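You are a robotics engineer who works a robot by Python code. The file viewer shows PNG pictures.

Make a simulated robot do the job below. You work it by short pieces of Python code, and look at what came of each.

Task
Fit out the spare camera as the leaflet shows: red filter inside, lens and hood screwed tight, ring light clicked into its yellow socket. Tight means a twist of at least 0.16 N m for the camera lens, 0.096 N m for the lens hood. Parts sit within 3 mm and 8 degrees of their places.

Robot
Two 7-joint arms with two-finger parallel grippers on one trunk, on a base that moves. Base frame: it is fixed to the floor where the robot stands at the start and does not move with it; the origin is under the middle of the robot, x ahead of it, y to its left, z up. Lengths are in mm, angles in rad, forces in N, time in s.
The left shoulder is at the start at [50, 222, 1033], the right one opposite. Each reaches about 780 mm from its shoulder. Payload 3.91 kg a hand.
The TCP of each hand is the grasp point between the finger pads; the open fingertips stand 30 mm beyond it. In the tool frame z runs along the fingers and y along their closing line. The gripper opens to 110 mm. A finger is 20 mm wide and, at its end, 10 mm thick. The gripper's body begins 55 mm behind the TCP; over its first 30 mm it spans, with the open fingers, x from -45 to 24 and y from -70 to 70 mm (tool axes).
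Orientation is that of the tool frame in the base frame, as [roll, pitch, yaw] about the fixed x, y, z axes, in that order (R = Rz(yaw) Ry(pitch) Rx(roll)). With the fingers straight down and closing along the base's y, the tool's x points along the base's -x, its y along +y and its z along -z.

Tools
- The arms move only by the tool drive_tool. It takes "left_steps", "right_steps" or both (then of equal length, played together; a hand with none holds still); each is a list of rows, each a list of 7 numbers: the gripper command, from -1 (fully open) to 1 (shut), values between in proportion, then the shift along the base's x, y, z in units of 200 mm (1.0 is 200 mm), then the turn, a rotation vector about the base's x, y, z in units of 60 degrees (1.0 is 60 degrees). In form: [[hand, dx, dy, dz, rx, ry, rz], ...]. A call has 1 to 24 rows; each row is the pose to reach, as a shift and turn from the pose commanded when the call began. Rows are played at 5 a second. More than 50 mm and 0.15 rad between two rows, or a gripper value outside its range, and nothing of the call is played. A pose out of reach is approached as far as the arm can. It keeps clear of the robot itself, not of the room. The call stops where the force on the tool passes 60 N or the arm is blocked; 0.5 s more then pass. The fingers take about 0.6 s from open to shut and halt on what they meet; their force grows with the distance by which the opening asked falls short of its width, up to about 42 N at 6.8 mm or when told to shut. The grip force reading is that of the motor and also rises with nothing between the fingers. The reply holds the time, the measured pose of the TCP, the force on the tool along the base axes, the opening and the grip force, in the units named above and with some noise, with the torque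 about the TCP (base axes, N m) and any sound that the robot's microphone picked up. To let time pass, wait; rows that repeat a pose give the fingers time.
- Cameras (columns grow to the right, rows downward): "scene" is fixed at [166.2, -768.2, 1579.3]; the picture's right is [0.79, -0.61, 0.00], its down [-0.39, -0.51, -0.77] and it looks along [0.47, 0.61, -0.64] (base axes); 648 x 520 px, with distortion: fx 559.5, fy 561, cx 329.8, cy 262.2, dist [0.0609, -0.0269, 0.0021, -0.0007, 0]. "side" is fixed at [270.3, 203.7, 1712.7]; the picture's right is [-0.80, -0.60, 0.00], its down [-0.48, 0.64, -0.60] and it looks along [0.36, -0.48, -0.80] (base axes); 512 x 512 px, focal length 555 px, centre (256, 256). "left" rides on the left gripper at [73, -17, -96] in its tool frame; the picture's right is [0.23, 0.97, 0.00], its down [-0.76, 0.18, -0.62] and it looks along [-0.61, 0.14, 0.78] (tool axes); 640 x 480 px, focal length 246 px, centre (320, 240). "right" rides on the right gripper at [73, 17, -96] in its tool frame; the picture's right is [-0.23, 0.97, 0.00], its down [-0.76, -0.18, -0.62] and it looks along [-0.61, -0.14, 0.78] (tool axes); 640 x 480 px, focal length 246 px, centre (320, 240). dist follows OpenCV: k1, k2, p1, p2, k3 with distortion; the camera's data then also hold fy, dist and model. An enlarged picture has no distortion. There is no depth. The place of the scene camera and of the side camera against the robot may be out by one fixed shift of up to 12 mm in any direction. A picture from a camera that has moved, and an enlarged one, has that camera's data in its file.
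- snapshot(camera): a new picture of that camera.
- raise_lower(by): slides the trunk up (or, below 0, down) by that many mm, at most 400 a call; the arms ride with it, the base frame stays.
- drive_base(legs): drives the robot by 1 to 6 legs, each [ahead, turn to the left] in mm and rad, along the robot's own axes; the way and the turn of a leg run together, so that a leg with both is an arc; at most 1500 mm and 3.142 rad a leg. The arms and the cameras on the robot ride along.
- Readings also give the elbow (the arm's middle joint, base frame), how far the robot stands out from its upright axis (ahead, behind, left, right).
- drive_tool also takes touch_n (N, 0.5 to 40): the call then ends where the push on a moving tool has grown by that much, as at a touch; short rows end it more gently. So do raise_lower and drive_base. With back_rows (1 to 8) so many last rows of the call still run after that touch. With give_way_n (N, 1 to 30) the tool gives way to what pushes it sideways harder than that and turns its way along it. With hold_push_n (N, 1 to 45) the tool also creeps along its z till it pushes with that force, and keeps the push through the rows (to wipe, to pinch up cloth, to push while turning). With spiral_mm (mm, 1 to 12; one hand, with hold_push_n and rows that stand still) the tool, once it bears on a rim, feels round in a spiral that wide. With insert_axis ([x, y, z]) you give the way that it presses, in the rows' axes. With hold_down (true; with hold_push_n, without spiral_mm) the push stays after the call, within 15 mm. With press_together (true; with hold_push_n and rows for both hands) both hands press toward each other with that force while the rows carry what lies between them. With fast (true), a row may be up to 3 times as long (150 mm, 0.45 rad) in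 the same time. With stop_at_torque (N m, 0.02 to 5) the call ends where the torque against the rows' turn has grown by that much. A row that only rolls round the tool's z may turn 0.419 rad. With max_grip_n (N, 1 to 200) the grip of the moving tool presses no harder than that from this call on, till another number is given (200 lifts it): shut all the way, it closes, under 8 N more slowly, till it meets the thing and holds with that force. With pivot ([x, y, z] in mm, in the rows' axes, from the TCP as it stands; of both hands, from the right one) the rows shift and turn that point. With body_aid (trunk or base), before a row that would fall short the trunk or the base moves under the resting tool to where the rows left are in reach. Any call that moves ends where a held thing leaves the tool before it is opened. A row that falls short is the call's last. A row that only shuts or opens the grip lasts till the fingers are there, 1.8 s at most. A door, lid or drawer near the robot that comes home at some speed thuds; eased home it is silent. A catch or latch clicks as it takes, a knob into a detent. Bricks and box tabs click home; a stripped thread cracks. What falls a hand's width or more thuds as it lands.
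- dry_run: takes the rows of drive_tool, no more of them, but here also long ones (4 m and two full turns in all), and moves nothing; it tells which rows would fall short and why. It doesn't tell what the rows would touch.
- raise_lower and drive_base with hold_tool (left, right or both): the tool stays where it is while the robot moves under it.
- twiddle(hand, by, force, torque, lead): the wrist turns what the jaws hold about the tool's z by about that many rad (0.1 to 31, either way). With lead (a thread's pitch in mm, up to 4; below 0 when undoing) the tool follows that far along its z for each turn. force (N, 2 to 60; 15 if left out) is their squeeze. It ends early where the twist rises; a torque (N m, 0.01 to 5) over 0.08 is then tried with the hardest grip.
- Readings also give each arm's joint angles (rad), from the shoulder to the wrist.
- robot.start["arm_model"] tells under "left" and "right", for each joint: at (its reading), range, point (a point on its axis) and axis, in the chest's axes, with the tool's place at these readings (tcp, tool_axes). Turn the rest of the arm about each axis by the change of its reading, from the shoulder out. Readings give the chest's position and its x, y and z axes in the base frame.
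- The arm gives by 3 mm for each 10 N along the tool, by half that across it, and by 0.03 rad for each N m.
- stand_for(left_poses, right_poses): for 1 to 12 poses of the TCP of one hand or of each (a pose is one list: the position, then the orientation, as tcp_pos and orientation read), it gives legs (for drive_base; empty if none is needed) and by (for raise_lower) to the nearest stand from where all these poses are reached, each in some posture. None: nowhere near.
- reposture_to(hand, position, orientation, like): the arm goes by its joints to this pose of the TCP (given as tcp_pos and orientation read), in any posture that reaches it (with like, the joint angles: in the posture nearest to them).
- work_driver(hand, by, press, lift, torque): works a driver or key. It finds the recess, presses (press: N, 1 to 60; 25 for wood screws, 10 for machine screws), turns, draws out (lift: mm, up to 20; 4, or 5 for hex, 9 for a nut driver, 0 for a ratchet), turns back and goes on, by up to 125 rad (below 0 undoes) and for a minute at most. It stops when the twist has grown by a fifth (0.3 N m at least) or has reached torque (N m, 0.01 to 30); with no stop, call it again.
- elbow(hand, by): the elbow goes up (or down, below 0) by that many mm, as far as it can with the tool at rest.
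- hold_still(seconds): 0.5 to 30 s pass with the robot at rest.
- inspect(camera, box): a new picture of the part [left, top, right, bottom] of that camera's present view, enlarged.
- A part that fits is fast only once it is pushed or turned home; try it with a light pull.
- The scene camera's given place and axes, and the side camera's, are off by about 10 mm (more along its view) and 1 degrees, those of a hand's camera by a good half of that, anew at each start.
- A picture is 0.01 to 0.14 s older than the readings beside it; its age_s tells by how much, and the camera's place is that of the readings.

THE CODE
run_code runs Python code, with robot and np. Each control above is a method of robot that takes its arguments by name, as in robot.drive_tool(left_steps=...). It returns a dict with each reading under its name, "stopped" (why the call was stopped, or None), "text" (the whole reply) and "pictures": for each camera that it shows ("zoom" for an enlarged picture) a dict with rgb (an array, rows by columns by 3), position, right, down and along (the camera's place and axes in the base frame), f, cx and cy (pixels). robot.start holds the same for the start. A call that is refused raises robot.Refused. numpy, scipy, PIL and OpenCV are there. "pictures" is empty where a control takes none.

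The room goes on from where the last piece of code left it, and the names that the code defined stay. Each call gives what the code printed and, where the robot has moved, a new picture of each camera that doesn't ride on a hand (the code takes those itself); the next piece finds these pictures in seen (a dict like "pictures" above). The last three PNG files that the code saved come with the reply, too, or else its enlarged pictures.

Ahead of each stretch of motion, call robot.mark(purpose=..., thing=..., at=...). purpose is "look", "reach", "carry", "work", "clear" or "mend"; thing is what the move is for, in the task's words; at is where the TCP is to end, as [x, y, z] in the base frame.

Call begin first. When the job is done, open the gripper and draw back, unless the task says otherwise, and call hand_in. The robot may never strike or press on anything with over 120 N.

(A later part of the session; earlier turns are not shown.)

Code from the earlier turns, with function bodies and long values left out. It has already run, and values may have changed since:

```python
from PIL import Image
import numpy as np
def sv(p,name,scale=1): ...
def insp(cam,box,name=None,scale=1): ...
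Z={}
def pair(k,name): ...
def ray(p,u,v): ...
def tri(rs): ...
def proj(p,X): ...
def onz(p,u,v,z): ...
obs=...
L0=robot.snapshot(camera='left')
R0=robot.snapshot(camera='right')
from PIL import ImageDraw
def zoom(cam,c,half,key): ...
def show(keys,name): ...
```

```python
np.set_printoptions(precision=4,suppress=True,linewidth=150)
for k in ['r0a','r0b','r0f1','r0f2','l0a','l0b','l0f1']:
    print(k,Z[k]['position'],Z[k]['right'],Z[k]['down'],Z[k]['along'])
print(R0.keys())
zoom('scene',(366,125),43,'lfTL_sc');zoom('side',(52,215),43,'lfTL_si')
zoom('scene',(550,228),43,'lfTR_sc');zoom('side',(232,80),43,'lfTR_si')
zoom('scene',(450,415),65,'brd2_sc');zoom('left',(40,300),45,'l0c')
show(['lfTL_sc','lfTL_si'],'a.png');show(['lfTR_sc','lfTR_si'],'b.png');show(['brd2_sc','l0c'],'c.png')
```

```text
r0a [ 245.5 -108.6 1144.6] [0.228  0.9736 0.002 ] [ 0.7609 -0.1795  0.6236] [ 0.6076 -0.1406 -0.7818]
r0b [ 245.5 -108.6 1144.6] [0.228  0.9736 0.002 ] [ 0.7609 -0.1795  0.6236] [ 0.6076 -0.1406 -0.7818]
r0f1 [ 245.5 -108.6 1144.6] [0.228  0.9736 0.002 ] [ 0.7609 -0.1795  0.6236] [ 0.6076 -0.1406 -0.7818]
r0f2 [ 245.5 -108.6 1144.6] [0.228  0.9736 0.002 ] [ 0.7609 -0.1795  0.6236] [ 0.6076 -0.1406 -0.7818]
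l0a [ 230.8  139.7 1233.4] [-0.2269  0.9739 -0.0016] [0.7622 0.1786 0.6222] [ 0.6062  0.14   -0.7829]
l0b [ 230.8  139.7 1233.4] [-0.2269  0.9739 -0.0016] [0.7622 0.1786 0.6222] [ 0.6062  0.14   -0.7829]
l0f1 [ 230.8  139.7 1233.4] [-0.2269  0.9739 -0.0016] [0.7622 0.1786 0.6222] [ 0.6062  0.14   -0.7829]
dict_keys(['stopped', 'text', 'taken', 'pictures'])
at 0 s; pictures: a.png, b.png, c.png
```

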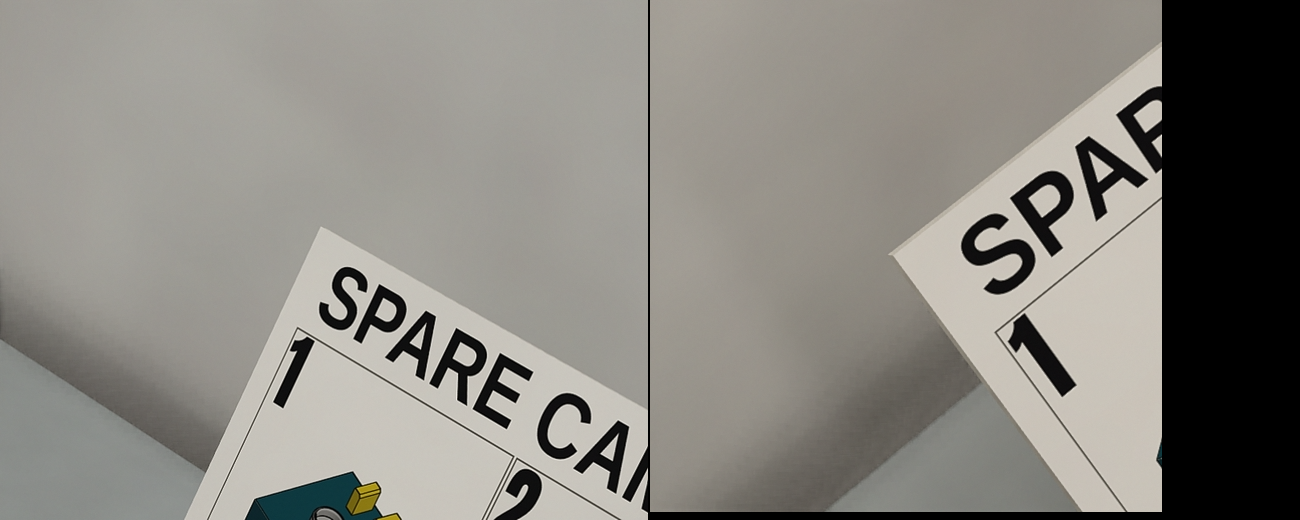

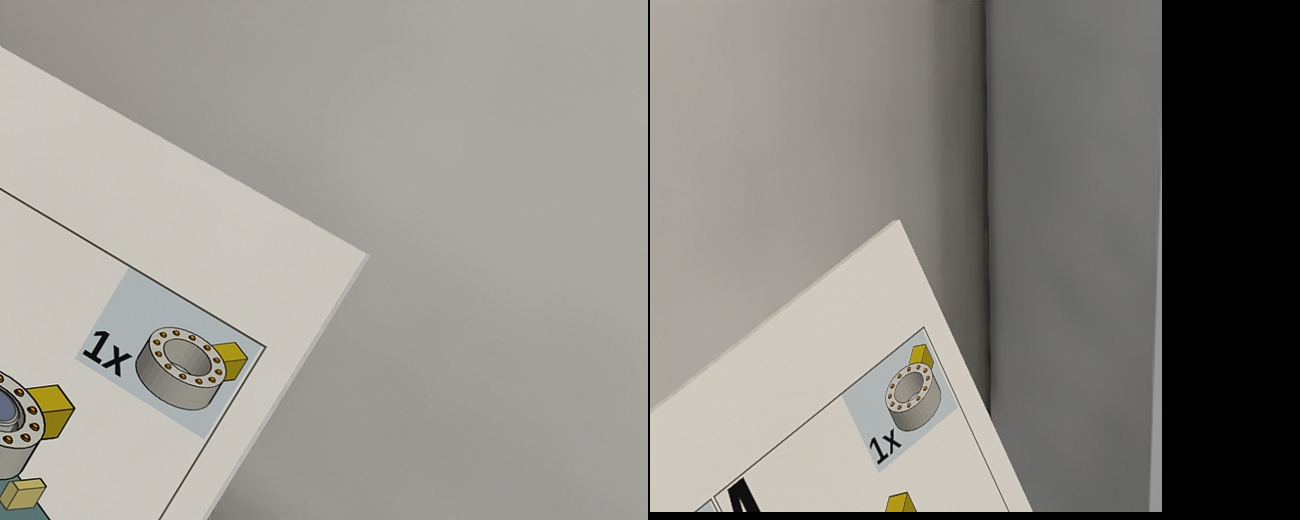

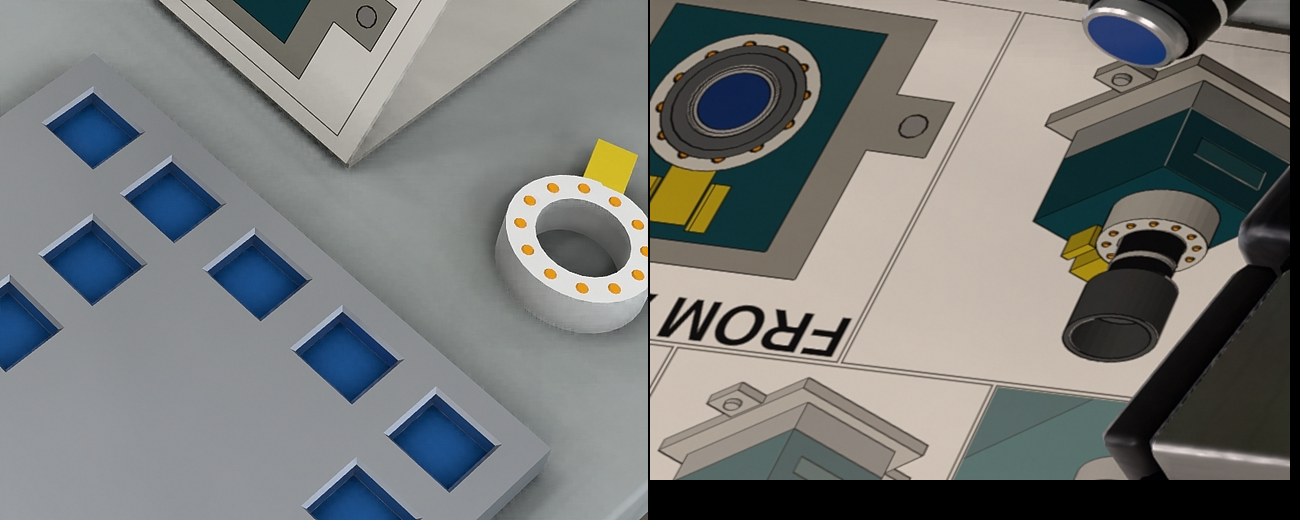

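```python
from scipy.spatial.transform import Rotation as Rot
from scipy.optimize import least_squares
def camR(p):
    M=np.stack([p['right'],p['down'],p['along']],1);U,_,Vt=np.linalg.svd(M);return U@Vt
NOM={}
for h,s in (('right',1),('left',-1)):
    al=np.array([-73,-17*s,94.]);al/=np.linalg.norm(al);ri=np.array([-17*s,73.,0]);ri/=np.linalg.norm(ri)
    NOM[h]=(np.array([73,17*s,-96.]),np.stack([ri,np.cross(al,ri),al],1))
def tool_from_pic(p,h):
    R=camR(p)@NOM[h][1].T;return np.array(p['position'])-R@NOM[h][0],R
ST={'r0':tool_from_pic(Z['r0a'],'right'),'l0':tool_from_pic(Z['l0a'],'left')}
for k in Z:
    if Z[k]['cam'] in('left','right'): Z[k]['st']=k[:2]
OBS=[] # (pic, point, u, v, sigma)
def ob(pic,pt,u,v,s=1.0): OBS.append((pic,pt,u,v,s))
for k,(z,a,b) in obs.items(): ob(z+'_sc',k,*a);ob(z+'_si',k,b[0]-648,b[1])
ob('r0a','blue',95,141.5);ob('r0a','boltR',177,333.5);ob('r0a','boltL',576,266.5);ob('body_si','boltL',795.5-648,438)
ob('r0a','plFR',195,235,1.5);ob('r0a','plFL',540.5,173,1.5);ob('body_sc','plFR',266.5,479,1.5);ob('body_sc','plFL',90,293,1.5)
ob('body_si','plFR',1118-648,242,1.5);ob('body_si','plFL',922-648,487,1.5);ob('l0b','plFR',1091-650,183.5,1.5)
ob('l0a','hood',429,196.5);ob('l0a','red',188.5,357.5);ob('l0b','blue',994.5-650,73);ob('l0b','lens',808-650,409.5)
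ob('brd_sc','labA',116,246);ob('brd_sc','labB',157,217.5);ob('brd_si','labA',977-650,429);ob('brd_si','labB',954-650,416.5)
ob('r0b','labA',1102-650,132);ob('r0b','labB',1126-650,159.5);ob('r0b','labC',751.5-650,215.5);ob('r0b','labD',783-650,239)
ob('brd_si','labC',1127-650,210.5);ob('brd_si','labD',1104-650,199)
ob('brd_si','brdBR',857-650,69);ob('brd2_sc','brdBR',550,451,1.5);ob('brd_si','brdBL',672-650,290);ob('brd2_sc','brdBL',93,54,2)
ob('lfTL_sc','lfTL',297.5,327.5);ob('lfTL_si','lfTL',995.5-650,330.5);ob('lfTR_sc','lfTR',266,347);ob('lfTR_si','lfTR',924-650,327)
ob('red_sc','lfBL',366,353.5);ob('red_si','lfBL',1089-648,151)
ob('brd2_sc','lfBR',337,135.5);ob('ring_si','lfBR',853-648,452)
ob('lens_sc','dbolt',557,252.5,2);ob('lens_si','dbolt',836-648,75,2);ob('l0c','dbolt',1121-650,78,2)
# tool points: ('T',station,kind,sx,sy,gap)
def ft(st,sx,sy,gap=110): return ('T',st,'tip',sx,sy,gap)
def fs(st,sx,sy,gap=110): return ('T',st,'scr',sx,sy,gap)
ob('r0f1',ft('r0',1,-1),353,108,2);ob('r0f1',ft('r0',-1,-1),435,255,2);ob('r0f2',ft('r0',1,1),202,105,2);ob('r0f2',ft('r0',-1,1),202,288,3)
ob('l0f1',ft('l0',1,-1),429,103,2);ob('l0f1',ft('l0',-1,-1),421,281,3);ob('l0f2',ft('l0',1,1),282,100,2);ob('l0f2',ft('l0',-1,1),191,245,2)
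ob('rf_si',('T','r0','out',0,1,110),165,453,5);ob('lf_sc',('T','l0','out',0,-1,110),254,430,5);ob('lf_sc',ft('l0',1,1),123,291,3)
ob('rf_si',fs('r0',-1,1),176,341);ob('rf_si',fs('r0',1,1),219.5,369);ob('lf_sc',fs('l0',1,-1),180,226);ob('lf_sc',fs('l0',-1,-1),217,216.5)
CAL={c:np.zeros(6) for c in('scene','side','left','right')};PTS={};DST={};GEO=np.array([10,30,0,7,17,-28.])
def stpose(st,dst=None):
    dst=DST if dst is None else dst
    t,R=ST[st];d=dst.get(st,np.zeros(6));return t+d[:3],Rot.from_rotvec(d[3:]).as_matrix()@R
def corr(p,cal=None,dst=None):
    cal=CAL if cal is None else cal
    c=cal[p['cam']];q=dict(p)
    if p['cam'] in('left','right'):
        t,R=stpose(p['st'],dst);o=t+R@(NOM[p['cam']][0]+c[:3]);M=R@NOM[p['cam']][1]@Rot.from_rotvec(c[3:]).as_matrix()
    else:
        o=p['position']+c[:3];M=camR(p)@Rot.from_rotvec(c[3:]).as_matrix()
    q.update(position=o,right=M[:,0],down=M[:,1],along=M[:,2]);return q
def toolpt(pt,g):
    _,st,kind,sx,sy,gap=pt
    if kind=='tip': return np.array([sx*g[0],sy*(gap/2+g[2]),g[1]])
    if kind=='out': return np.array([0,sy*(gap/2+9),29.])
    if kind=='scr': return np.array([sx*g[3],sy*(gap/2+g[4]),g[5]])
SAMEZ=[('red','blue'),('boltL','boltR'),('plFL','plFR'),('labA','labC'),('labB','labD'),('brdBR','brdBL'),('labA','brdBL'),('lfTL','lfTR'),('lfBL','lfBR')]
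PRIOR=[] # (point, axis, value, sigma)
def solve(verbose=True):
    global GEO,COV
    names=sorted({o[1] for o in OBS if isinstance(o[1],str)});sts=sorted(ST);cams=list(CAL)
    for n in names:
        if n not in PTS: PTS[n]=tri([ray(corr(Z[o[0]]),o[2],o[3]) for o in OBS if o[1]==n])[0]
    x0=np.concatenate([CAL[c] for c in cams]+[GEO]+[DST.get(s,np.zeros(6)) for s in sts]+[PTS[n] for n in names])
    def unpack(x):
        cal={c:x[6*i:6*i+6] for i,c in enumerate(cams)};g=x[24:30];dst={s:x[30+6*i:36+6*i] for i,s in enumerate(sts)};o=30+6*len(sts)
        return cal,g,dst,{n:x[o+3*i:o+3*i+3] for i,n in enumerate(names)}
    pics={o[0] for o in OBS}
    def res(x):
        cal,g,dst,P=unpack(x);r=[];C={k:corr(Z[k],cal,dst) for k in pics};S={s:stpose(s,dst) for s in sts}
        for pic,pt,u,v,s in OBS:
            if isinstance(pt,str): X=P[pt]
            else: t,R=S[pt[1]];X=t+R@toolpt(pt,g)
            r+=list((proj(C[pic],X)-[u,v])/s)
        for c in cams:
            sp,sr=(10,0.015) if c in('scene','side') else (4,0.008)
            r+=list(cal[c][:3]/sp)+list(cal[c][3:]/sr)
        r+=list((g-[10,30,0,7,17,-28])/[.5,.4,.3,3,8,15])
        for s in sts: r+=list(dst[s][:3]/0.5)+list(dst[s][3:]/0.0015)
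        for a,b in SAMEZ: r.append((P[a][2]-P[b][2])/0.3)
        for n,ax,v,s in PRIOR: r.append((P[n][ax]-v)/s)
        return np.array(r)
    s=least_squares(res,x0,x_scale='jac',loss='soft_l1',f_scale=2)
    cal,g,dst,P=unpack(s.x);CAL.update(cal);GEO=g;DST.update(dst);PTS.update(P)
    sd=unpack(np.sqrt(np.diag(np.linalg.pinv(s.jac.T@s.jac,hermitian=True))))
    if verbose:
        print('cost',s.cost,len(s.fun),len(x0));print('geo',g)
        for c in cams: print(c,cal[c][:3].round(1),np.degrees(cal[c][3:]).round(2))
        for t in sts: print(t,dst[t][:3].round(2),dst[t][3:].round(4))
        for n in names: print(n,P[n].round(1),sd[3][n].round(1))
        for i,o in enumerate(OBS):
            if np.abs(s.fun[2*i:2*i+2]).max()>2: print('res',o,s.fun[2*i:2*i+2].round(1))
solve()
```

```text
cost 28.23733375366814 189 105
geo [  9.6882  29.8872   0.2146   5.5164  15.7688 -47.5421]
scene [ 2.5 -7.2  9.8] [-0.27  0.59 -1.35]
side [ 4.1 -6.1 -0.3] [-0.01 -0.04 -0.24]
left [  3.2 -10.8   3.4] [-0.15 -0.77 -0.36]
right [ 1.4  2.2 -0.4] [-0.1  -0.68  0.2 ]
l0 [ 0.05 -0.21 -0.01] [-0.      0.0001  0.0003]
r0 [-0.07  0.25 -0.01] [-0.0001  0.0002 -0.0003]
blue [ 459.9 -126.8  864. ] [1.  0.8 1.6]
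boltL [553.7  19.3 858.1] [1.4 0.8 1.7]
boltR [ 555.  -114.4  858.2] [1.4 0.9 1.7]
brdBL [ 631.7 -368.2  865. ] [1.9 1.8 1.7]
brdBR [ 641.8 -597.6  864.9] [2.1 2.7 1.7]
dbolt [ 692.3 -261.5  878.4] [2.  1.4 1.9]
hood [568.   92.3 879.2] [1.5 0.9 1.6]
labA [ 432.7 -392.   865.1] [1.2 1.7 1.7]
labB [ 449.7 -391.4  865.6] [1.2 1.7 1.7]
labC [ 441.  -593.4  865.1] [1.4 2.8 1.7]
labD [ 457.8 -591.9  865.6] [1.5 2.9 1.7]
lens [ 633.6 -221.7  906.4] [1.7 1.2 1.7]
lfBL [680.2 -54.7 861.1] [1.9 0.9 1.7]
lfBR [ 684.9 -455.6  861.2] [2.  2.1 1.8]
lfTL [ 811.1  -53.2 1088.2] [2.2 1.1 1.5]
lfTR [ 815.8 -454.  1088.2] [2.4 2.2 1.5]
mount [554.2 -47.1 928.3] [1.3 0.8 1.5]
plFL [509.5   6.1 857. ] [1.3 0.8 1.7]
plFR [ 510.9 -102.3  857. ] [1.3 0.8 1.7]
red [700.3  -0.5 864.1] [2.  0.9 1.6]
ring [ 719.5 -548.7  869.9] [2.2 2.5 1.8]
res ('brd_si', 'labA', 327, 429, 1.0) [2.7 0.7]
at 0 s; pictures: none, as the robot has not moved
```

```python
np.set_printoptions(precision=2,suppress=True,linewidth=150)
def C(k): return corr(Z[k])
def T2(*a): return tri([ray(C(k),u,v) for k,u,v in a])
def rad(k,pt,u,v): # distance of silhouette ray from vertical axis
    o,d=ray(C(k),u,v);c=PTS[pt] if isinstance(pt,str) else pt;n=np.array([-d[1],d[0]]);n/=np.linalg.norm(n);return abs((c[:2]-o[:2])@n)
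def zfront(k,pt,r,u,v):
    o,d=ray(C(k),u,v);c=PTS[pt] if isinstance(pt,str) else pt;a=d[:2]@d[:2];b=2*d[:2]@(o[:2]-c[:2]);cc=(o[:2]-c[:2])@(o[:2]-c[:2])-r*r
    t=(-b-np.sqrt(b*b-4*a*cc))/2/a;return (o+t*d)[2]
for k,pt,l,r,b in [('red_sc','red',(297,265),(350.5,265),(324,293)),('lens_sc','lens',(265.5,295),(377.5,297),(321,364)),('lens_si','lens',(850-648,290),(961-648,290),(906-648,350)),('hood_sc','hood',(256,262),(397,255),(325,335)),('body_sc','mount',(237.5,156),(321,154),(281,203)),('ring_sc','ring',(201,250),(434,320),(315,400)),('blue_sc','blue',(288,258),(354,255),(323,296))]:
    rr=[rad(k,pt,*l),rad(k,pt,*r)];print(k,pt,np.round(rr,2),'zbot',zfront(k,pt,np.mean(rr),*b).round(1))
print('lens neck r',rad('lens_sc','lens',277,195),rad('lens_sc','lens',374,195),'shoulder',zfront('lens_sc','lens',14,325,241),'band',zfront('lens_sc','lens',16.5,324,282))
print('plug',T2(('ring_sc',349,108.5),('ring_si',786-648,231)),T2(('ring_sc',408.5,133),('ring_si',796-648,201)))
print('plug root',onz(C('ring_sc'),326,166,870),onz(C('ring_sc'),387.5,191,870))
print('ring inner',np.linalg.norm(onz(C('ring_sc'),254,247,870)-PTS['ring']),np.linalg.norm(onz(C('ring_sc'),398,270,870)-PTS['ring']))
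print('sensor',T2(('body_sc',279.5,165),('body_si',908.5-648,206)))
print('leaflet foot',onz(C('brd2_sc'),349,166,850),onz(C('red_sc'),344,356,851))
zoom('scene',(260,248),43,'top_sc');zoom('side',(197,370),43,'top_si')
sv(Z['top_sc'],'a.png',2);sv(Z['top_si'],'b.png',2)
```

```text
red_sc red [9.34 9.56] zbot 850.3
lens_sc lens [16.79 17.21] zbot 850.2
lens_si lens [17.12 16.84] zbot 850.7
hood_sc hood [24.11 24.02] zbot 849.7
body_sc mount [12.51 13.09] zbot 919.7
ring_sc ring [28.69 28.7 ] zbot 850.0
blue_sc blue [9.53 9.58] zbot 849.8
lens neck r 14.395688539734854 14.243227003834148 shoulder 899.073945105665 band 884.6203381500441
plug (array([ 762.05, -522.19,  869.93]), [0.2, 0.2]) (array([ 768.07, -536.7 ,  870.23]), [0.2, 0.2])
plug root [ 742.36 -530.47  870.  ] [ 748.93 -545.02  870.  ]
ring inner 17.887526761056666 17.750444643986015
sensor (array([554.32, -47.08, 924.41]), [0.0, 0.0])
leaflet foot [ 685.66 -463.86  850.  ] [680.09 -41.7  851.  ]
at 0 s; pictures: a.png, b.png
```

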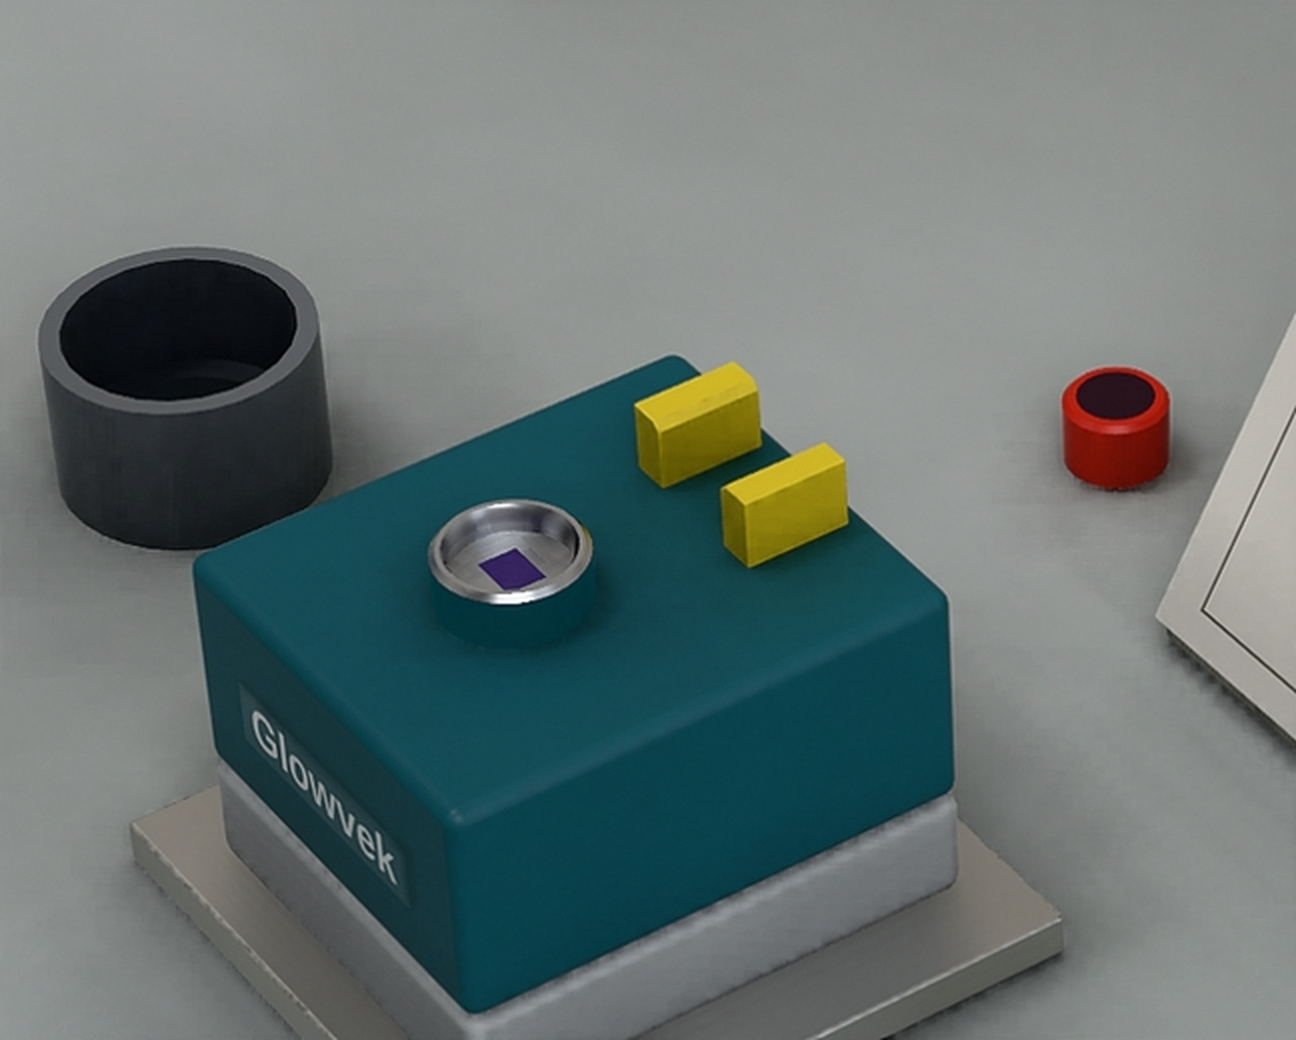

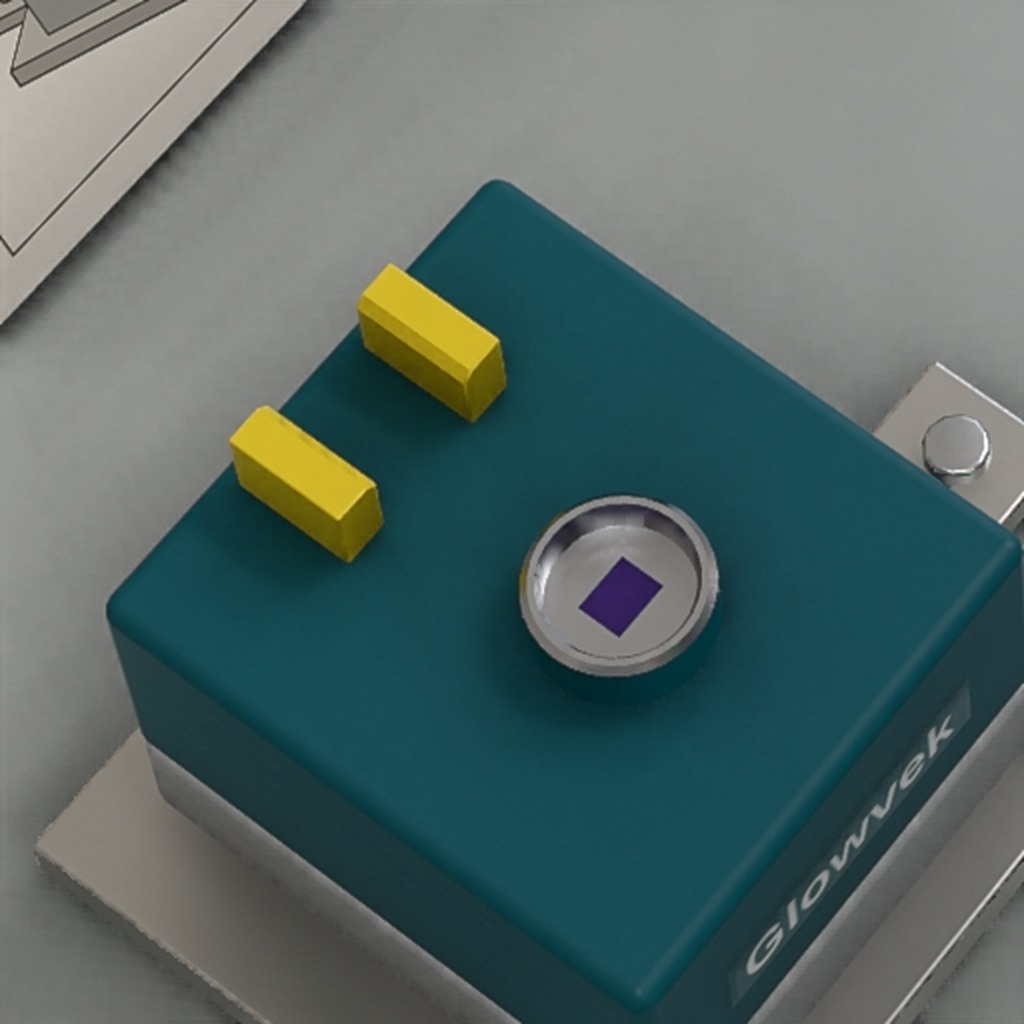

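```python
for nm,a,b in [('sR_front_out_bot',(749,566),(506,383)),('sL_front_in_bot',(663,487),(383,519)),('sR_front_out_top',(744,505),(499,339)),('sR_back_out_top',(846,462),(392,264)),('sL_front_out_top',(635,403),(341,519)),('sL_back_out_top',(733,362),(231,441))]:
    print(nm,T2(('top_sc',a[0]/2-.25,a[1]/2-.25),('top_si',b[0]/2-.25,b[1]/2-.25)))
print('mount inner',np.linalg.norm(onz(C('top_si'),536/2,585/2,928.3)-onz(C('top_si'),704/2,585/2,928.3)), np.linalg.norm(onz(C('top_si'),545/2,595/2,924.3)-onz(C('top_si'),698/2,595/2,924.3)))
ps=dict(robot.start['pictures']['side']);ps['cam']='side';Z['side0']=ps
print('edge',onz(C('side0'),287,511,850),onz(C('side0'),345,425,850))
pr=dict(R0['pictures']['right']);pr.update(cam='right',st='r0');Z['r0']=pr
print('edge',onz(C('r0'),22/1.5,357/1.5,850),onz(C('r0'),490/1.5,240/1.5,850),onz(C('r0'),748/1.5,176/1.5,850))
print('legs (floor)',onz(C('r0'),335/1.5,185/1.5,0),onz(C('r0'),748/1.5,65/1.5,0), 'wheel',onz(C('r0'),465/1.5,40/1.5,70))
def Rdown(yaw=0,tilt=0):
    return Rot.from_euler('z',yaw,degrees=True).as_matrix()@Rot.from_euler('y',-tilt,degrees=True).as_matrix()@np.diag([-1.,1,-1])
def pose(p,R): return [float(x) for x in list(p)+list(Rot.from_matrix(R).as_euler('xyz'))]
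M=PTS['mount']
LP=[pose([700,0,886],Rdown(90)),pose([700,0,960],Rdown(90)),pose([554,-47,960],Rdown(90)),pose([568,92,885],Rdown(0)),pose([554,-47,1030],Rdown(0))]
RP=[pose([634,-222,905],Rdown(0)),pose([554,-47,1010],Rdown(0)),pose([719.5,-549,882],Rdown(23)),pose([719.5,-549,960],Rdown(23))]
print(robot.stand_for(left_poses=LP)['text'])
print(robot.stand_for(right_poses=RP)['text'])
print(robot.stand_for(left_poses=LP,right_poses=RP)['text'])
print(robot.stand_for(left_poses=[pose([700,0,886],Rdown(-50))])['text'])
print(robot.stand_for(right_poses=[pose([700,0,886],Rdown(90))])['text'])
zoom('scene',(130,420),100,'leg_sc');sv(Z['leg_sc'],'a.png',1.5)
zoom('side',(420,370),90,'hand_si');sv(Z['hand_si'],'b.png',1.5)
```

```text
sR_front_out_bot (array([587.59, -62.79, 919.96]), [0.0, 0.0])
sL_front_in_bot (array([587.28, -38.28, 920.2 ]), [0.2, 0.2])
sR_front_out_top (array([587.4 , -62.88, 932.42]), [0.2, 0.2])
sR_back_out_top (array([606.11, -62.78, 932.12]), [0.1, 0.1])
sL_front_out_top (array([586.92, -31.39, 932.68]), [0.1, 0.1])
sL_back_out_top (array([605.51, -31.01, 932.42]), [0.0, 0.0])
mount inner 21.462781028851417 19.62689247235834
edge [352.69  17.71 850.  ] [ 352.85 -141.4   850.  ]
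edge [ 359.32 -619.35  850.  ] [ 353.75 -126.23  850.  ] [351.93  67.05 850.  ]
legs (floor) [ 406.84 -582.81    0.  ] [397.93 516.63   0.  ] wheel [ 194.14 -133.59   70.  ]
legs: [[0.0, -0.321], [237.2, 0.0], [0.0, 0.321]]
by: 0.0
legs: [[0.0, -0.983], [270.4, 0.0], [0.0, 1.506]]
by: 0.0
legs: [[0.0, -0.785], [318.2, 0.0], [0.0, 0.785]]
by: 100.0
legs: [[0.0, -0.321], [237.2, 0.0], [0.0, 0.321]]
by: 0.0
legs: [[0.0, 0.321], [237.2, 0.0], [0.0, -0.321]]
by: 0.0
at 0 s; pictures: scene, side, a.png, b.png
```

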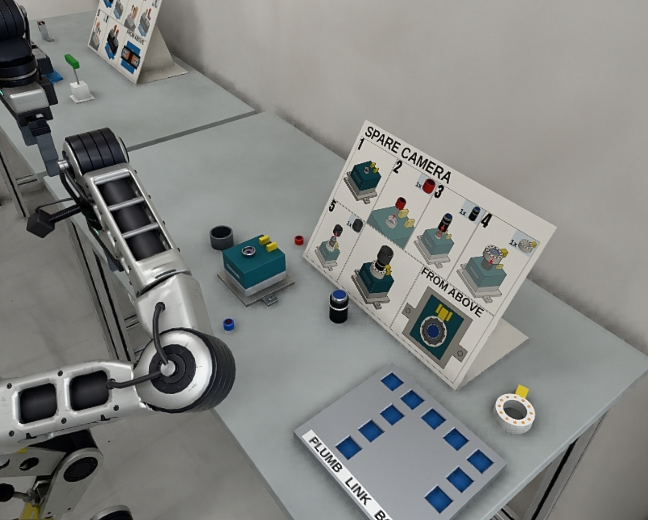

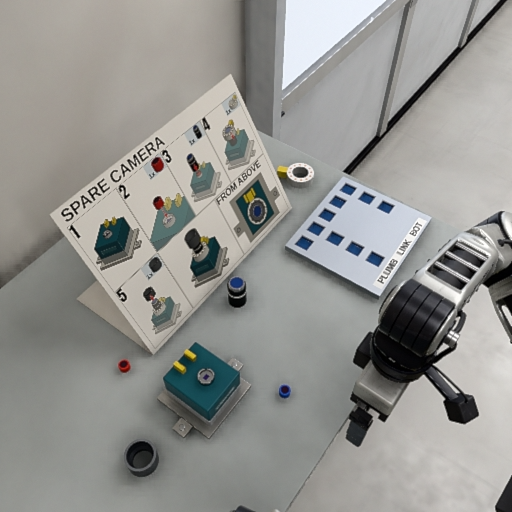

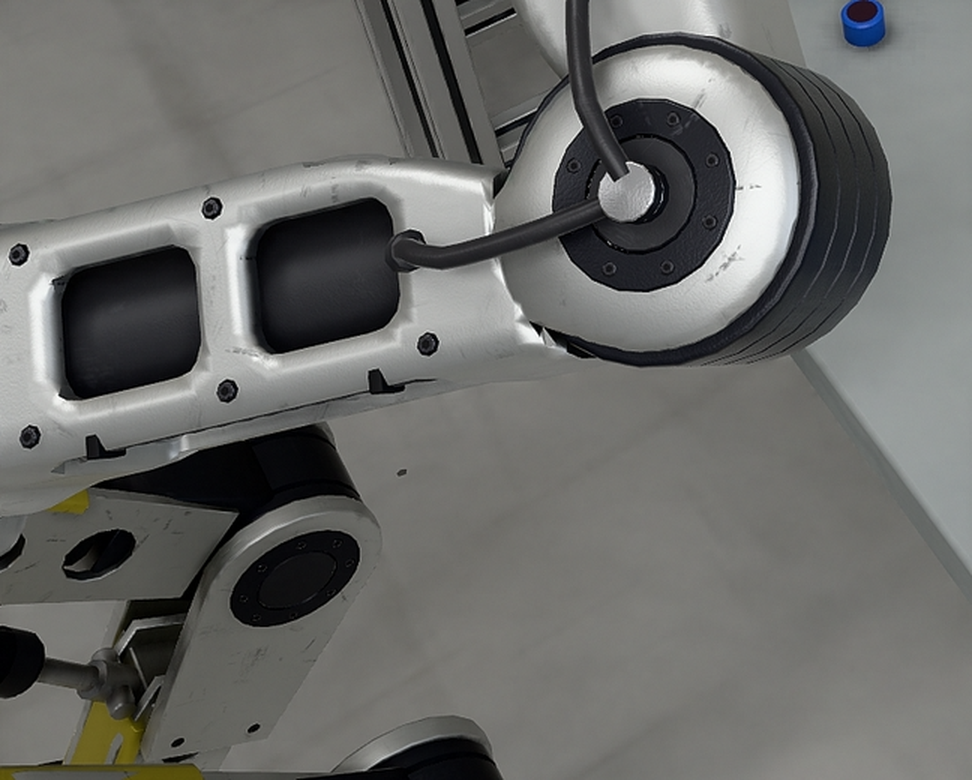

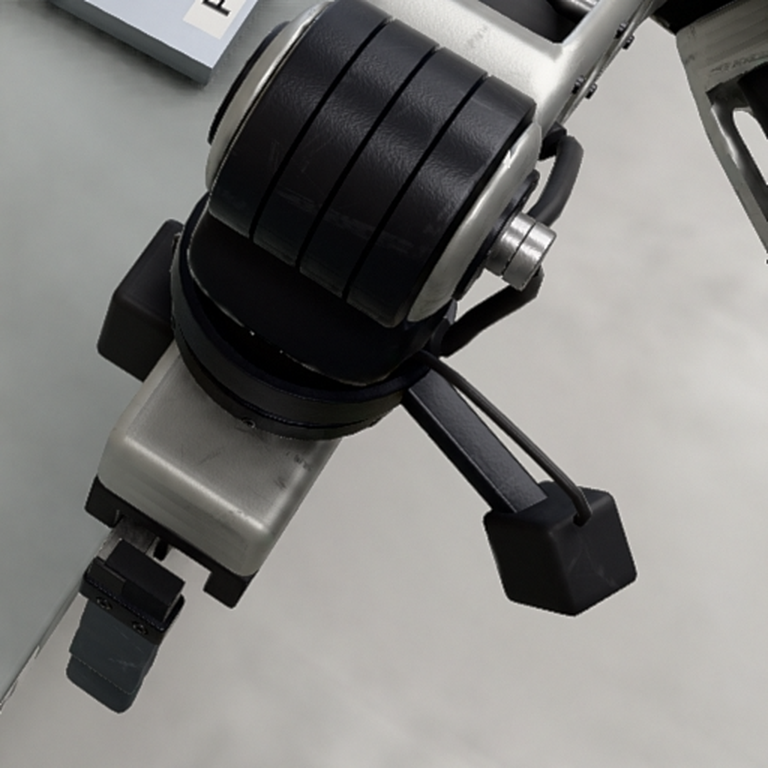

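```python
AM=robot.start['arm_model']
def fk(h,q):
    m=AM[h];R=np.eye(3);t=np.zeros(3);pts=[]
    for i in range(7):
        a=np.array(m['axis'][i]);a=a/np.linalg.norm(a);p=np.array(m['point'][i]);pts.append(R@p+t)
        Ri=Rot.from_rotvec(a*(q[i]-m['at'][i])).as_matrix();t=t+R@(p-Ri@p);R=R@Ri
    return R@np.array(m['tcp'])+t,R@np.array(m['tool_axes']).T,pts
def ik(h,p,R,base,q0=None):
    bx,by,th,z=base;Rb=Rot.from_euler('z',th).as_matrix();pc=Rb.T@(np.array(p,float)-[bx,by,z]);Rc=Rb.T@R
    rg=np.array(AM[h]['range']);q0=np.clip(np.array(AM[h]['at'] if q0 is None else q0),rg[:,0]+.01,rg[:,1]-.01);mid=rg.mean(1);hw=(rg[:,1]-rg[:,0])/2
    def f(q):
        t,Rr,_=fk(h,q);return np.concatenate([t-pc,200*Rot.from_matrix(Rr@Rc.T).as_rotvec(),0.5*((q-mid)/hw)**4,0.05*(q-q0)])
    s=least_squares(f,q0,bounds=(rg[:,0],rg[:,1]));return s.x,np.linalg.norm(s.fun[:6]),Rb@fk(h,s.x)[2][3]+[bx,by,z]
tests=[('left',[700,0,886],90),('left',[700,0,886],-60),('left',[700,0,970],90),('left',[554,-47,962],60),('left',[554,-47,962],0),('left',[568,92,888],0),('left',[554,-47,1030],0),('right',[634,-222,908],0),('right',[554,-47,1010],0),('right',[719.5,-549,883],23),('right',[719.5,-549,960],23),('right',[554,-47,952],0)]
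for base in [(180,-90,0,1034),(180,-90,0,1114),(190,-70,0.1,1114)]:
    print(base)
    for h,p,y in tests:
        q,e,el=ik(h,p,Rdown(y),base);print(' ',h,p,y,q,round(e,1),el.round(0))
ps=dict(robot.start['pictures']['scene']);ps['cam']='scene';Z['scene0']=ps
o,d=ray(C('leg_sc'),295/1.5,578/1.5);print([ (o+d*(y-o[1])/d[1]).round(0) for y in(-60,-90,-120)])
```

```text
(180, -90, 0, 1034)
  left [700, 0, 886] 90 [ 1.81  0.35 -1.82  1.3   1.83 -1.48  2.48] 0.0 [ 509.  216. 1097.]
  left [700, 0, 886] -60 [ 1.78  0.36 -1.76  1.3   1.79 -1.51 -0.13] 0.0 [ 510.  217. 1089.]
  left [700, 0, 970] 90 [ 2.    0.31 -1.85  1.21  2.   -1.58  2.42] 0.0 [ 496.  204. 1148.]
  left [554, -47, 962] 60 [ 2.12  0.4  -1.8   1.83  2.06 -1.45  2.4 ] 0.0 [ 473.  229. 1177.]
  left [554, -47, 962] 0 [ 2.05  0.41 -1.72  1.83  2.01 -1.51  1.38] 0.0 [ 480.  232. 1162.]
  left [568, 92, 888] 0 [ 1.88  0.86 -1.79  2.03  1.76 -1.5   1.14] 0.0 [ 430.  345. 1094.]
  left [554, -47, 1030] 0 [ 2.2   0.38 -1.7   1.71  2.16 -1.61  1.3 ] 0.0 [ 461.  225. 1198.]
  right [634, -222, 908] 0 [ 1.9   0.59 -1.8   1.69 -1.31  1.5  -2.09] 0.0 [ 475. -463. 1113.]
  right [554, -47, 1010] 0 [ 2.18  0.11 -1.73  1.53 -0.96  1.52 -1.79] 0.0 [ 476. -325. 1202.]
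  right [719.5, -549, 883] 23 [ 1.88  1.02 -1.95  1.34 -1.57  1.43 -3.  ] 69.7 [ 396. -556. 1080.]
  right [719.5, -549, 960] 23 [ 1.93  1.01 -1.77  1.3  -1.57  1.64 -3.  ] 76.6 [ 395. -554. 1092.]
  right [554, -47, 952] 0 [ 2.05  0.12 -1.74  1.62 -1.1   1.45 -1.71] 0.0 [ 497. -329. 1167.]
(180, -90, 0, 1114)
  left [700, 0, 886] 90 [ 1.59  0.36 -1.74  1.3   1.63 -1.42  2.51] 0.0 [ 516.  218. 1117.]
  left [700, 0, 886] -60 [ 1.58  0.36 -1.72  1.3   1.62 -1.43 -0.11] 0.0 [ 515.  219. 1114.]
  left [700, 0, 970] 90 [ 1.82  0.35 -1.82  1.3   1.84 -1.48  2.48] 0.0 [ 509.  215. 1180.]
  left [554, -47, 962] 60 [ 1.92  0.4  -1.82  1.9   1.84 -1.37  2.48] 0.0 [ 496.  231. 1205.]
  left [554, -47, 962] 0 [ 1.86  0.41 -1.76  1.9   1.8  -1.42  1.45] 0.0 [ 500.  234. 1190.]
  left [568, 92, 888] 0 [ 1.61  0.87 -1.74  2.03  1.53 -1.43  1.17] 0.0 [ 438.  346. 1118.]
  left [554, -47, 1030] 0 [ 2.03  0.41 -1.73  1.85  1.98 -1.49  1.39] 0.0 [ 484.  233. 1235.]
  right [634, -222, 908] 0 [ 1.68  0.61 -1.77  1.71 -1.5   1.43 -2.05] 0.0 [ 485. -466. 1138.]
  right [554, -47, 1010] 0 [ 1.99  0.12 -1.74  1.65 -1.16  1.43 -1.68] 0.0 [ 503. -329. 1232.]
  right [719.5, -549, 883] 23 [ 1.8   0.98 -2.11  1.33 -1.57  1.21 -3.  ] 64.6 [ 407. -551. 1145.]
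  right [719.5, -549, 960] 23 [ 1.88  1.02 -1.95  1.34 -1.57  1.42 -3.  ] 69.4 [ 397. -556. 1159.]
  right [554, -47, 952] 0 [ 1.83  0.12 -1.76  1.69 -1.33  1.39 -1.63] 0.0 [ 519. -330. 1188.]
(190, -70, 0.1, 1114)
  left [700, 0, 886] 90 [ 1.58  0.16 -1.73  1.18  1.64 -1.43  2.49] 0.0 [ 510.  214. 1115.]
  left [700, 0, 886] -60 [ 1.57  0.16 -1.71  1.18  1.63 -1.44 -0.13] 0.0 [ 510.  215. 1112.]
  left [700, 0, 970] 90 [ 1.8   0.15 -1.79  1.18  1.85 -1.49  2.46] 0.0 [ 504.  211. 1178.]
  left [554, -47, 962] 60 [ 1.91  0.22 -1.8   1.8   1.87 -1.35  2.46] 0.0 [ 491.  229. 1209.]
  left [554, -47, 962] 0 [ 1.85  0.23 -1.74  1.8   1.82 -1.41  1.43] 0.0 [ 495.  233. 1192.]
  left [568, 92, 888] 0 [ 1.63  0.67 -1.76  1.97  1.55 -1.41  1.19] 0.0 [ 445.  349. 1124.]
  left [554, -47, 1030] 0 [ 2.01  0.23 -1.7   1.75  1.99 -1.48  1.37] 0.0 [ 479.  231. 1238.]
  right [634, -222, 908] 0 [ 1.68  0.84 -1.76  1.88 -1.54  1.45 -2.01] 0.0 [ 494. -472. 1133.]
  right [554, -47, 1010] 0 [ 2.01  0.31 -1.76  1.84 -1.17  1.43 -1.59] 0.0 [ 531. -333. 1234.]
  right [719.5, -549, 883] 23 [ 2.01  1.16 -2.35  1.43 -1.57  1.17 -3.  ] 66.4 [ 413. -540. 1157.]
  right [719.5, -549, 960] 23 [ 2.09  1.2  -2.19  1.44 -1.57  1.41 -3.  ] 72.2 [ 401. -545. 1165.]
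  right [554, -47, 952] 0 [ 1.85  0.31 -1.77  1.88 -1.35  1.39 -1.53] 0.0 [ 547. -332. 1190.]
[array([161., -60., 599.]), array([162., -90., 641.]), array([ 162., -120.,  682.])]
at 0 s; pictures: none, as the robot has not moved
```

```python
tests=[('left',[700,0,886],90),('left',[700,0,970],90),('left',[554,-47,962],60),('left',[554,-47,962],0),('left',[568,92,888],0),('left',[554,-47,1030],0),('right',[634,-222,908],0),('right',[554,-47,1010],0),('right',[719.5,-549,883],-157),('right',[719.5,-549,883],-15),('right',[719.5,-549,930],-157),('right',[554,-47,952],-180)]
for base in [(215,0,0,1034)]:
    print(base)
    for h,p,y in tests:
        q,e,el=ik(h,p,Rdown(y),base);print(' ',h,p,y,q,round(e,1),el.round(0))
im=Image.fromarray(np.asarray(Z['scene0']['rgb'])).resize((1296,1040));dr=ImageDraw.Draw(im)
for x,col in((137,'red'),(100,'yellow'),(70,'lime')):
    for z in(850,800):
        dr.line([tuple(2*proj(C('scene0'),[x,y,z])) for y in(-150,150)],fill=col,width=2)
im.crop((0,500,600,1040)).save('a.png')
zoom('right',(200,150),70,'tmp');Z['tmp']['st']='r0';sv(Z['tmp'],'b.png')
zoom('scene',(570,460),60,'tmp2');sv(Z['tmp2'],'c.png')
```

```text
(215, 0, 0, 1034)
  left [700, 0, 886] 90 [ 1.85  0.14 -1.84  1.3   1.9  -1.43  2.67] 0.0 [ 552.  246. 1110.]
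  left [700, 0, 970] 90 [ 2.02  0.11 -1.85  1.21  2.07 -1.54  2.6 ] 0.0 [ 535.  237. 1159.]
  left [554, -47, 962] 60 [ 2.15  0.11 -1.77  1.72  2.13 -1.39  2.55] 0.0 [ 516.  236. 1194.]
  left [554, -47, 962] 0 [ 2.04  0.13 -1.66  1.72  2.03 -1.49  1.55] 0.0 [ 531.  240. 1168.]
  left [568, 92, 888] 0 [ 1.89  0.6  -1.76  2.07  1.8  -1.44  1.44] 0.0 [ 510.  373. 1112.]
  left [554, -47, 1030] 0 [ 2.18  0.12 -1.61  1.6   2.17 -1.59  1.48] 0.0 [ 510.  238. 1203.]
  right [634, -222, 908] 0 [ 1.93  0.91 -1.8   1.89 -1.35  1.55 -2.19] 0.0 [ 452. -446. 1099.]
  right [554, -47, 1010] 0 [ 2.23  0.43 -1.72  1.89 -0.96  1.52 -1.75] 0.0 [ 488. -328. 1202.]
  right [719.5, -549, 883] -157 [ 1.74  0.98 -1.75  0.73 -1.48  1.61 -0.65] 0.0 [ 446. -458. 1060.]
  right [719.5, -549, 883] -15 [ 1.7   1.05 -1.65  0.89 -1.57  1.61 -3.  ] 14.2 [ 430. -470. 1053.]
  right [719.5, -549, 930] -157 [ 1.86  0.94 -1.83  0.67 -1.45  1.69 -0.68] 0.0 [ 451. -451. 1083.]
  right [554, -47, 952] -180 [ 2.11  0.44 -1.76  1.98 -1.1   1.43  1.47] 0.0 [ 506. -330. 1173.]
at 0 s; pictures: a.png, b.png, c.png
```

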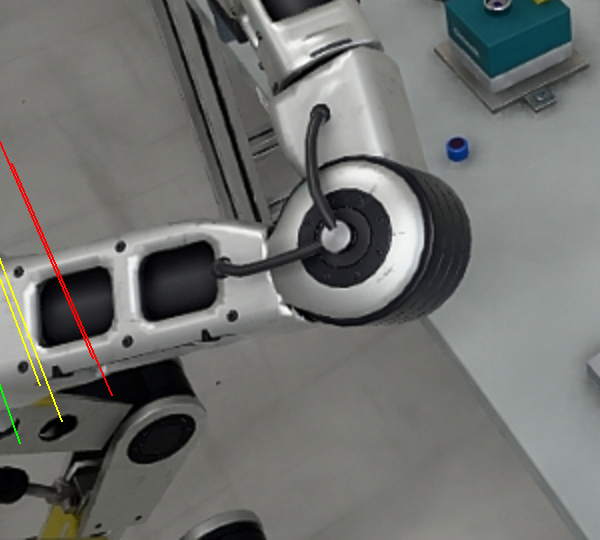

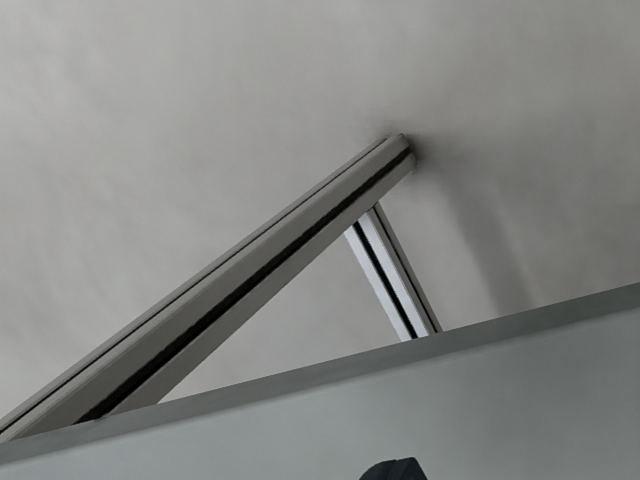

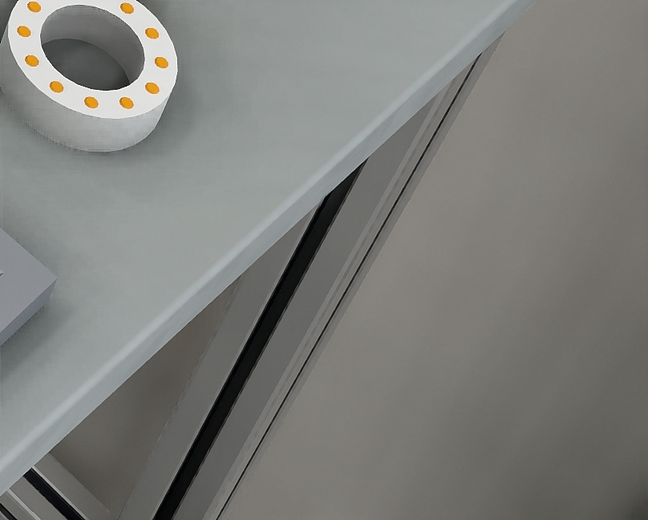

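```python
robot.mark(purpose="reach",thing="red filter",at=[492,82,1137])
r=robot.drive_base(legs=[[104.6,-0.752],[104.6,0.752]])
print(r['text']);last=r
NST={'left':0,'right':0}
def station(h):
    NST[h]+=1;st=h[0]+str(NST[h]);p=robot.snapshot(camera=h)['pictures'][h];p=dict(p);p.update(cam=h,st=st);Z[st]=p;ST[st]=tool_from_pic(p,h);CUR[h]=st;return st
CUR={}
_zoom=zoom
def zoom(cam,c,half,key):
    p=_zoom(cam,c,half,key)
    if cam in CUR: p['st']=CUR[cam]
    return p
a=station('left');b=station('right');print(ST[a],ST[b])
show([a,b],'a.png')
```

```text
t: 4.5
left_tcp_pos: [491.1, 80.1, 1136.8]
left_orientation: [-3.141, 0.001, 3.133]
left_wrist_force: [-0.6, 0.6, 0.6]
left_wrist_torque: [-0.02, -0.02, 0.01]
left_finger_gap: 110.1
left_grasp_force: 0.0
left_joint angles: [2.288, 0.71, -1.388, 1.81, 2.321, -2.009, 1.33]
left_elbow: [419.0, 324.4, 1192.6]
right_tcp_pos: [503.7, -202.5, 1047.7]
right_orientation: [3.139, -0.001, 3.131]
right_wrist_force: [-0.5, -0.3, 0.2]
right_wrist_torque: [0.0, 0.01, 0.0]
right_finger_gap: 109.9
right_grasp_force: 0.0
right_joint angles: [1.829, 0.625, -1.108, 2.0, -1.084, 2.011, -1.604]
right_elbow: [472.9, -458.3, 1105.2]
trunk travel left (down, up): [-275.0, 207.0]
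robot x, y, heading: [188.1, -74.6, -0.006]
stands out: [368.0, 293.0, 466.0, 450.0]
chest position: [188.9, -74.4, 1032.8]
chest axes: [[1.0, -0.0083, -0.0001], [0.0083, 1.0, 0.0001], [0.0001, -0.0001, 1.0]]
(array([ 493.45,   80.64, 1136.78]), array([[-1.  ,  0.01, -0.  ],
       [ 0.01,  1.  ,  0.  ],
       [ 0.  ,  0.  , -1.  ]])) (array([ 504.79, -201.62, 1046.54]), array([[-1.  ,  0.01, -0.  ],
       [ 0.01,  1.  ,  0.  ],
       [ 0.  ,  0.  , -1.  ]]))
at 4 s; pictures: scene, side, a.png
```

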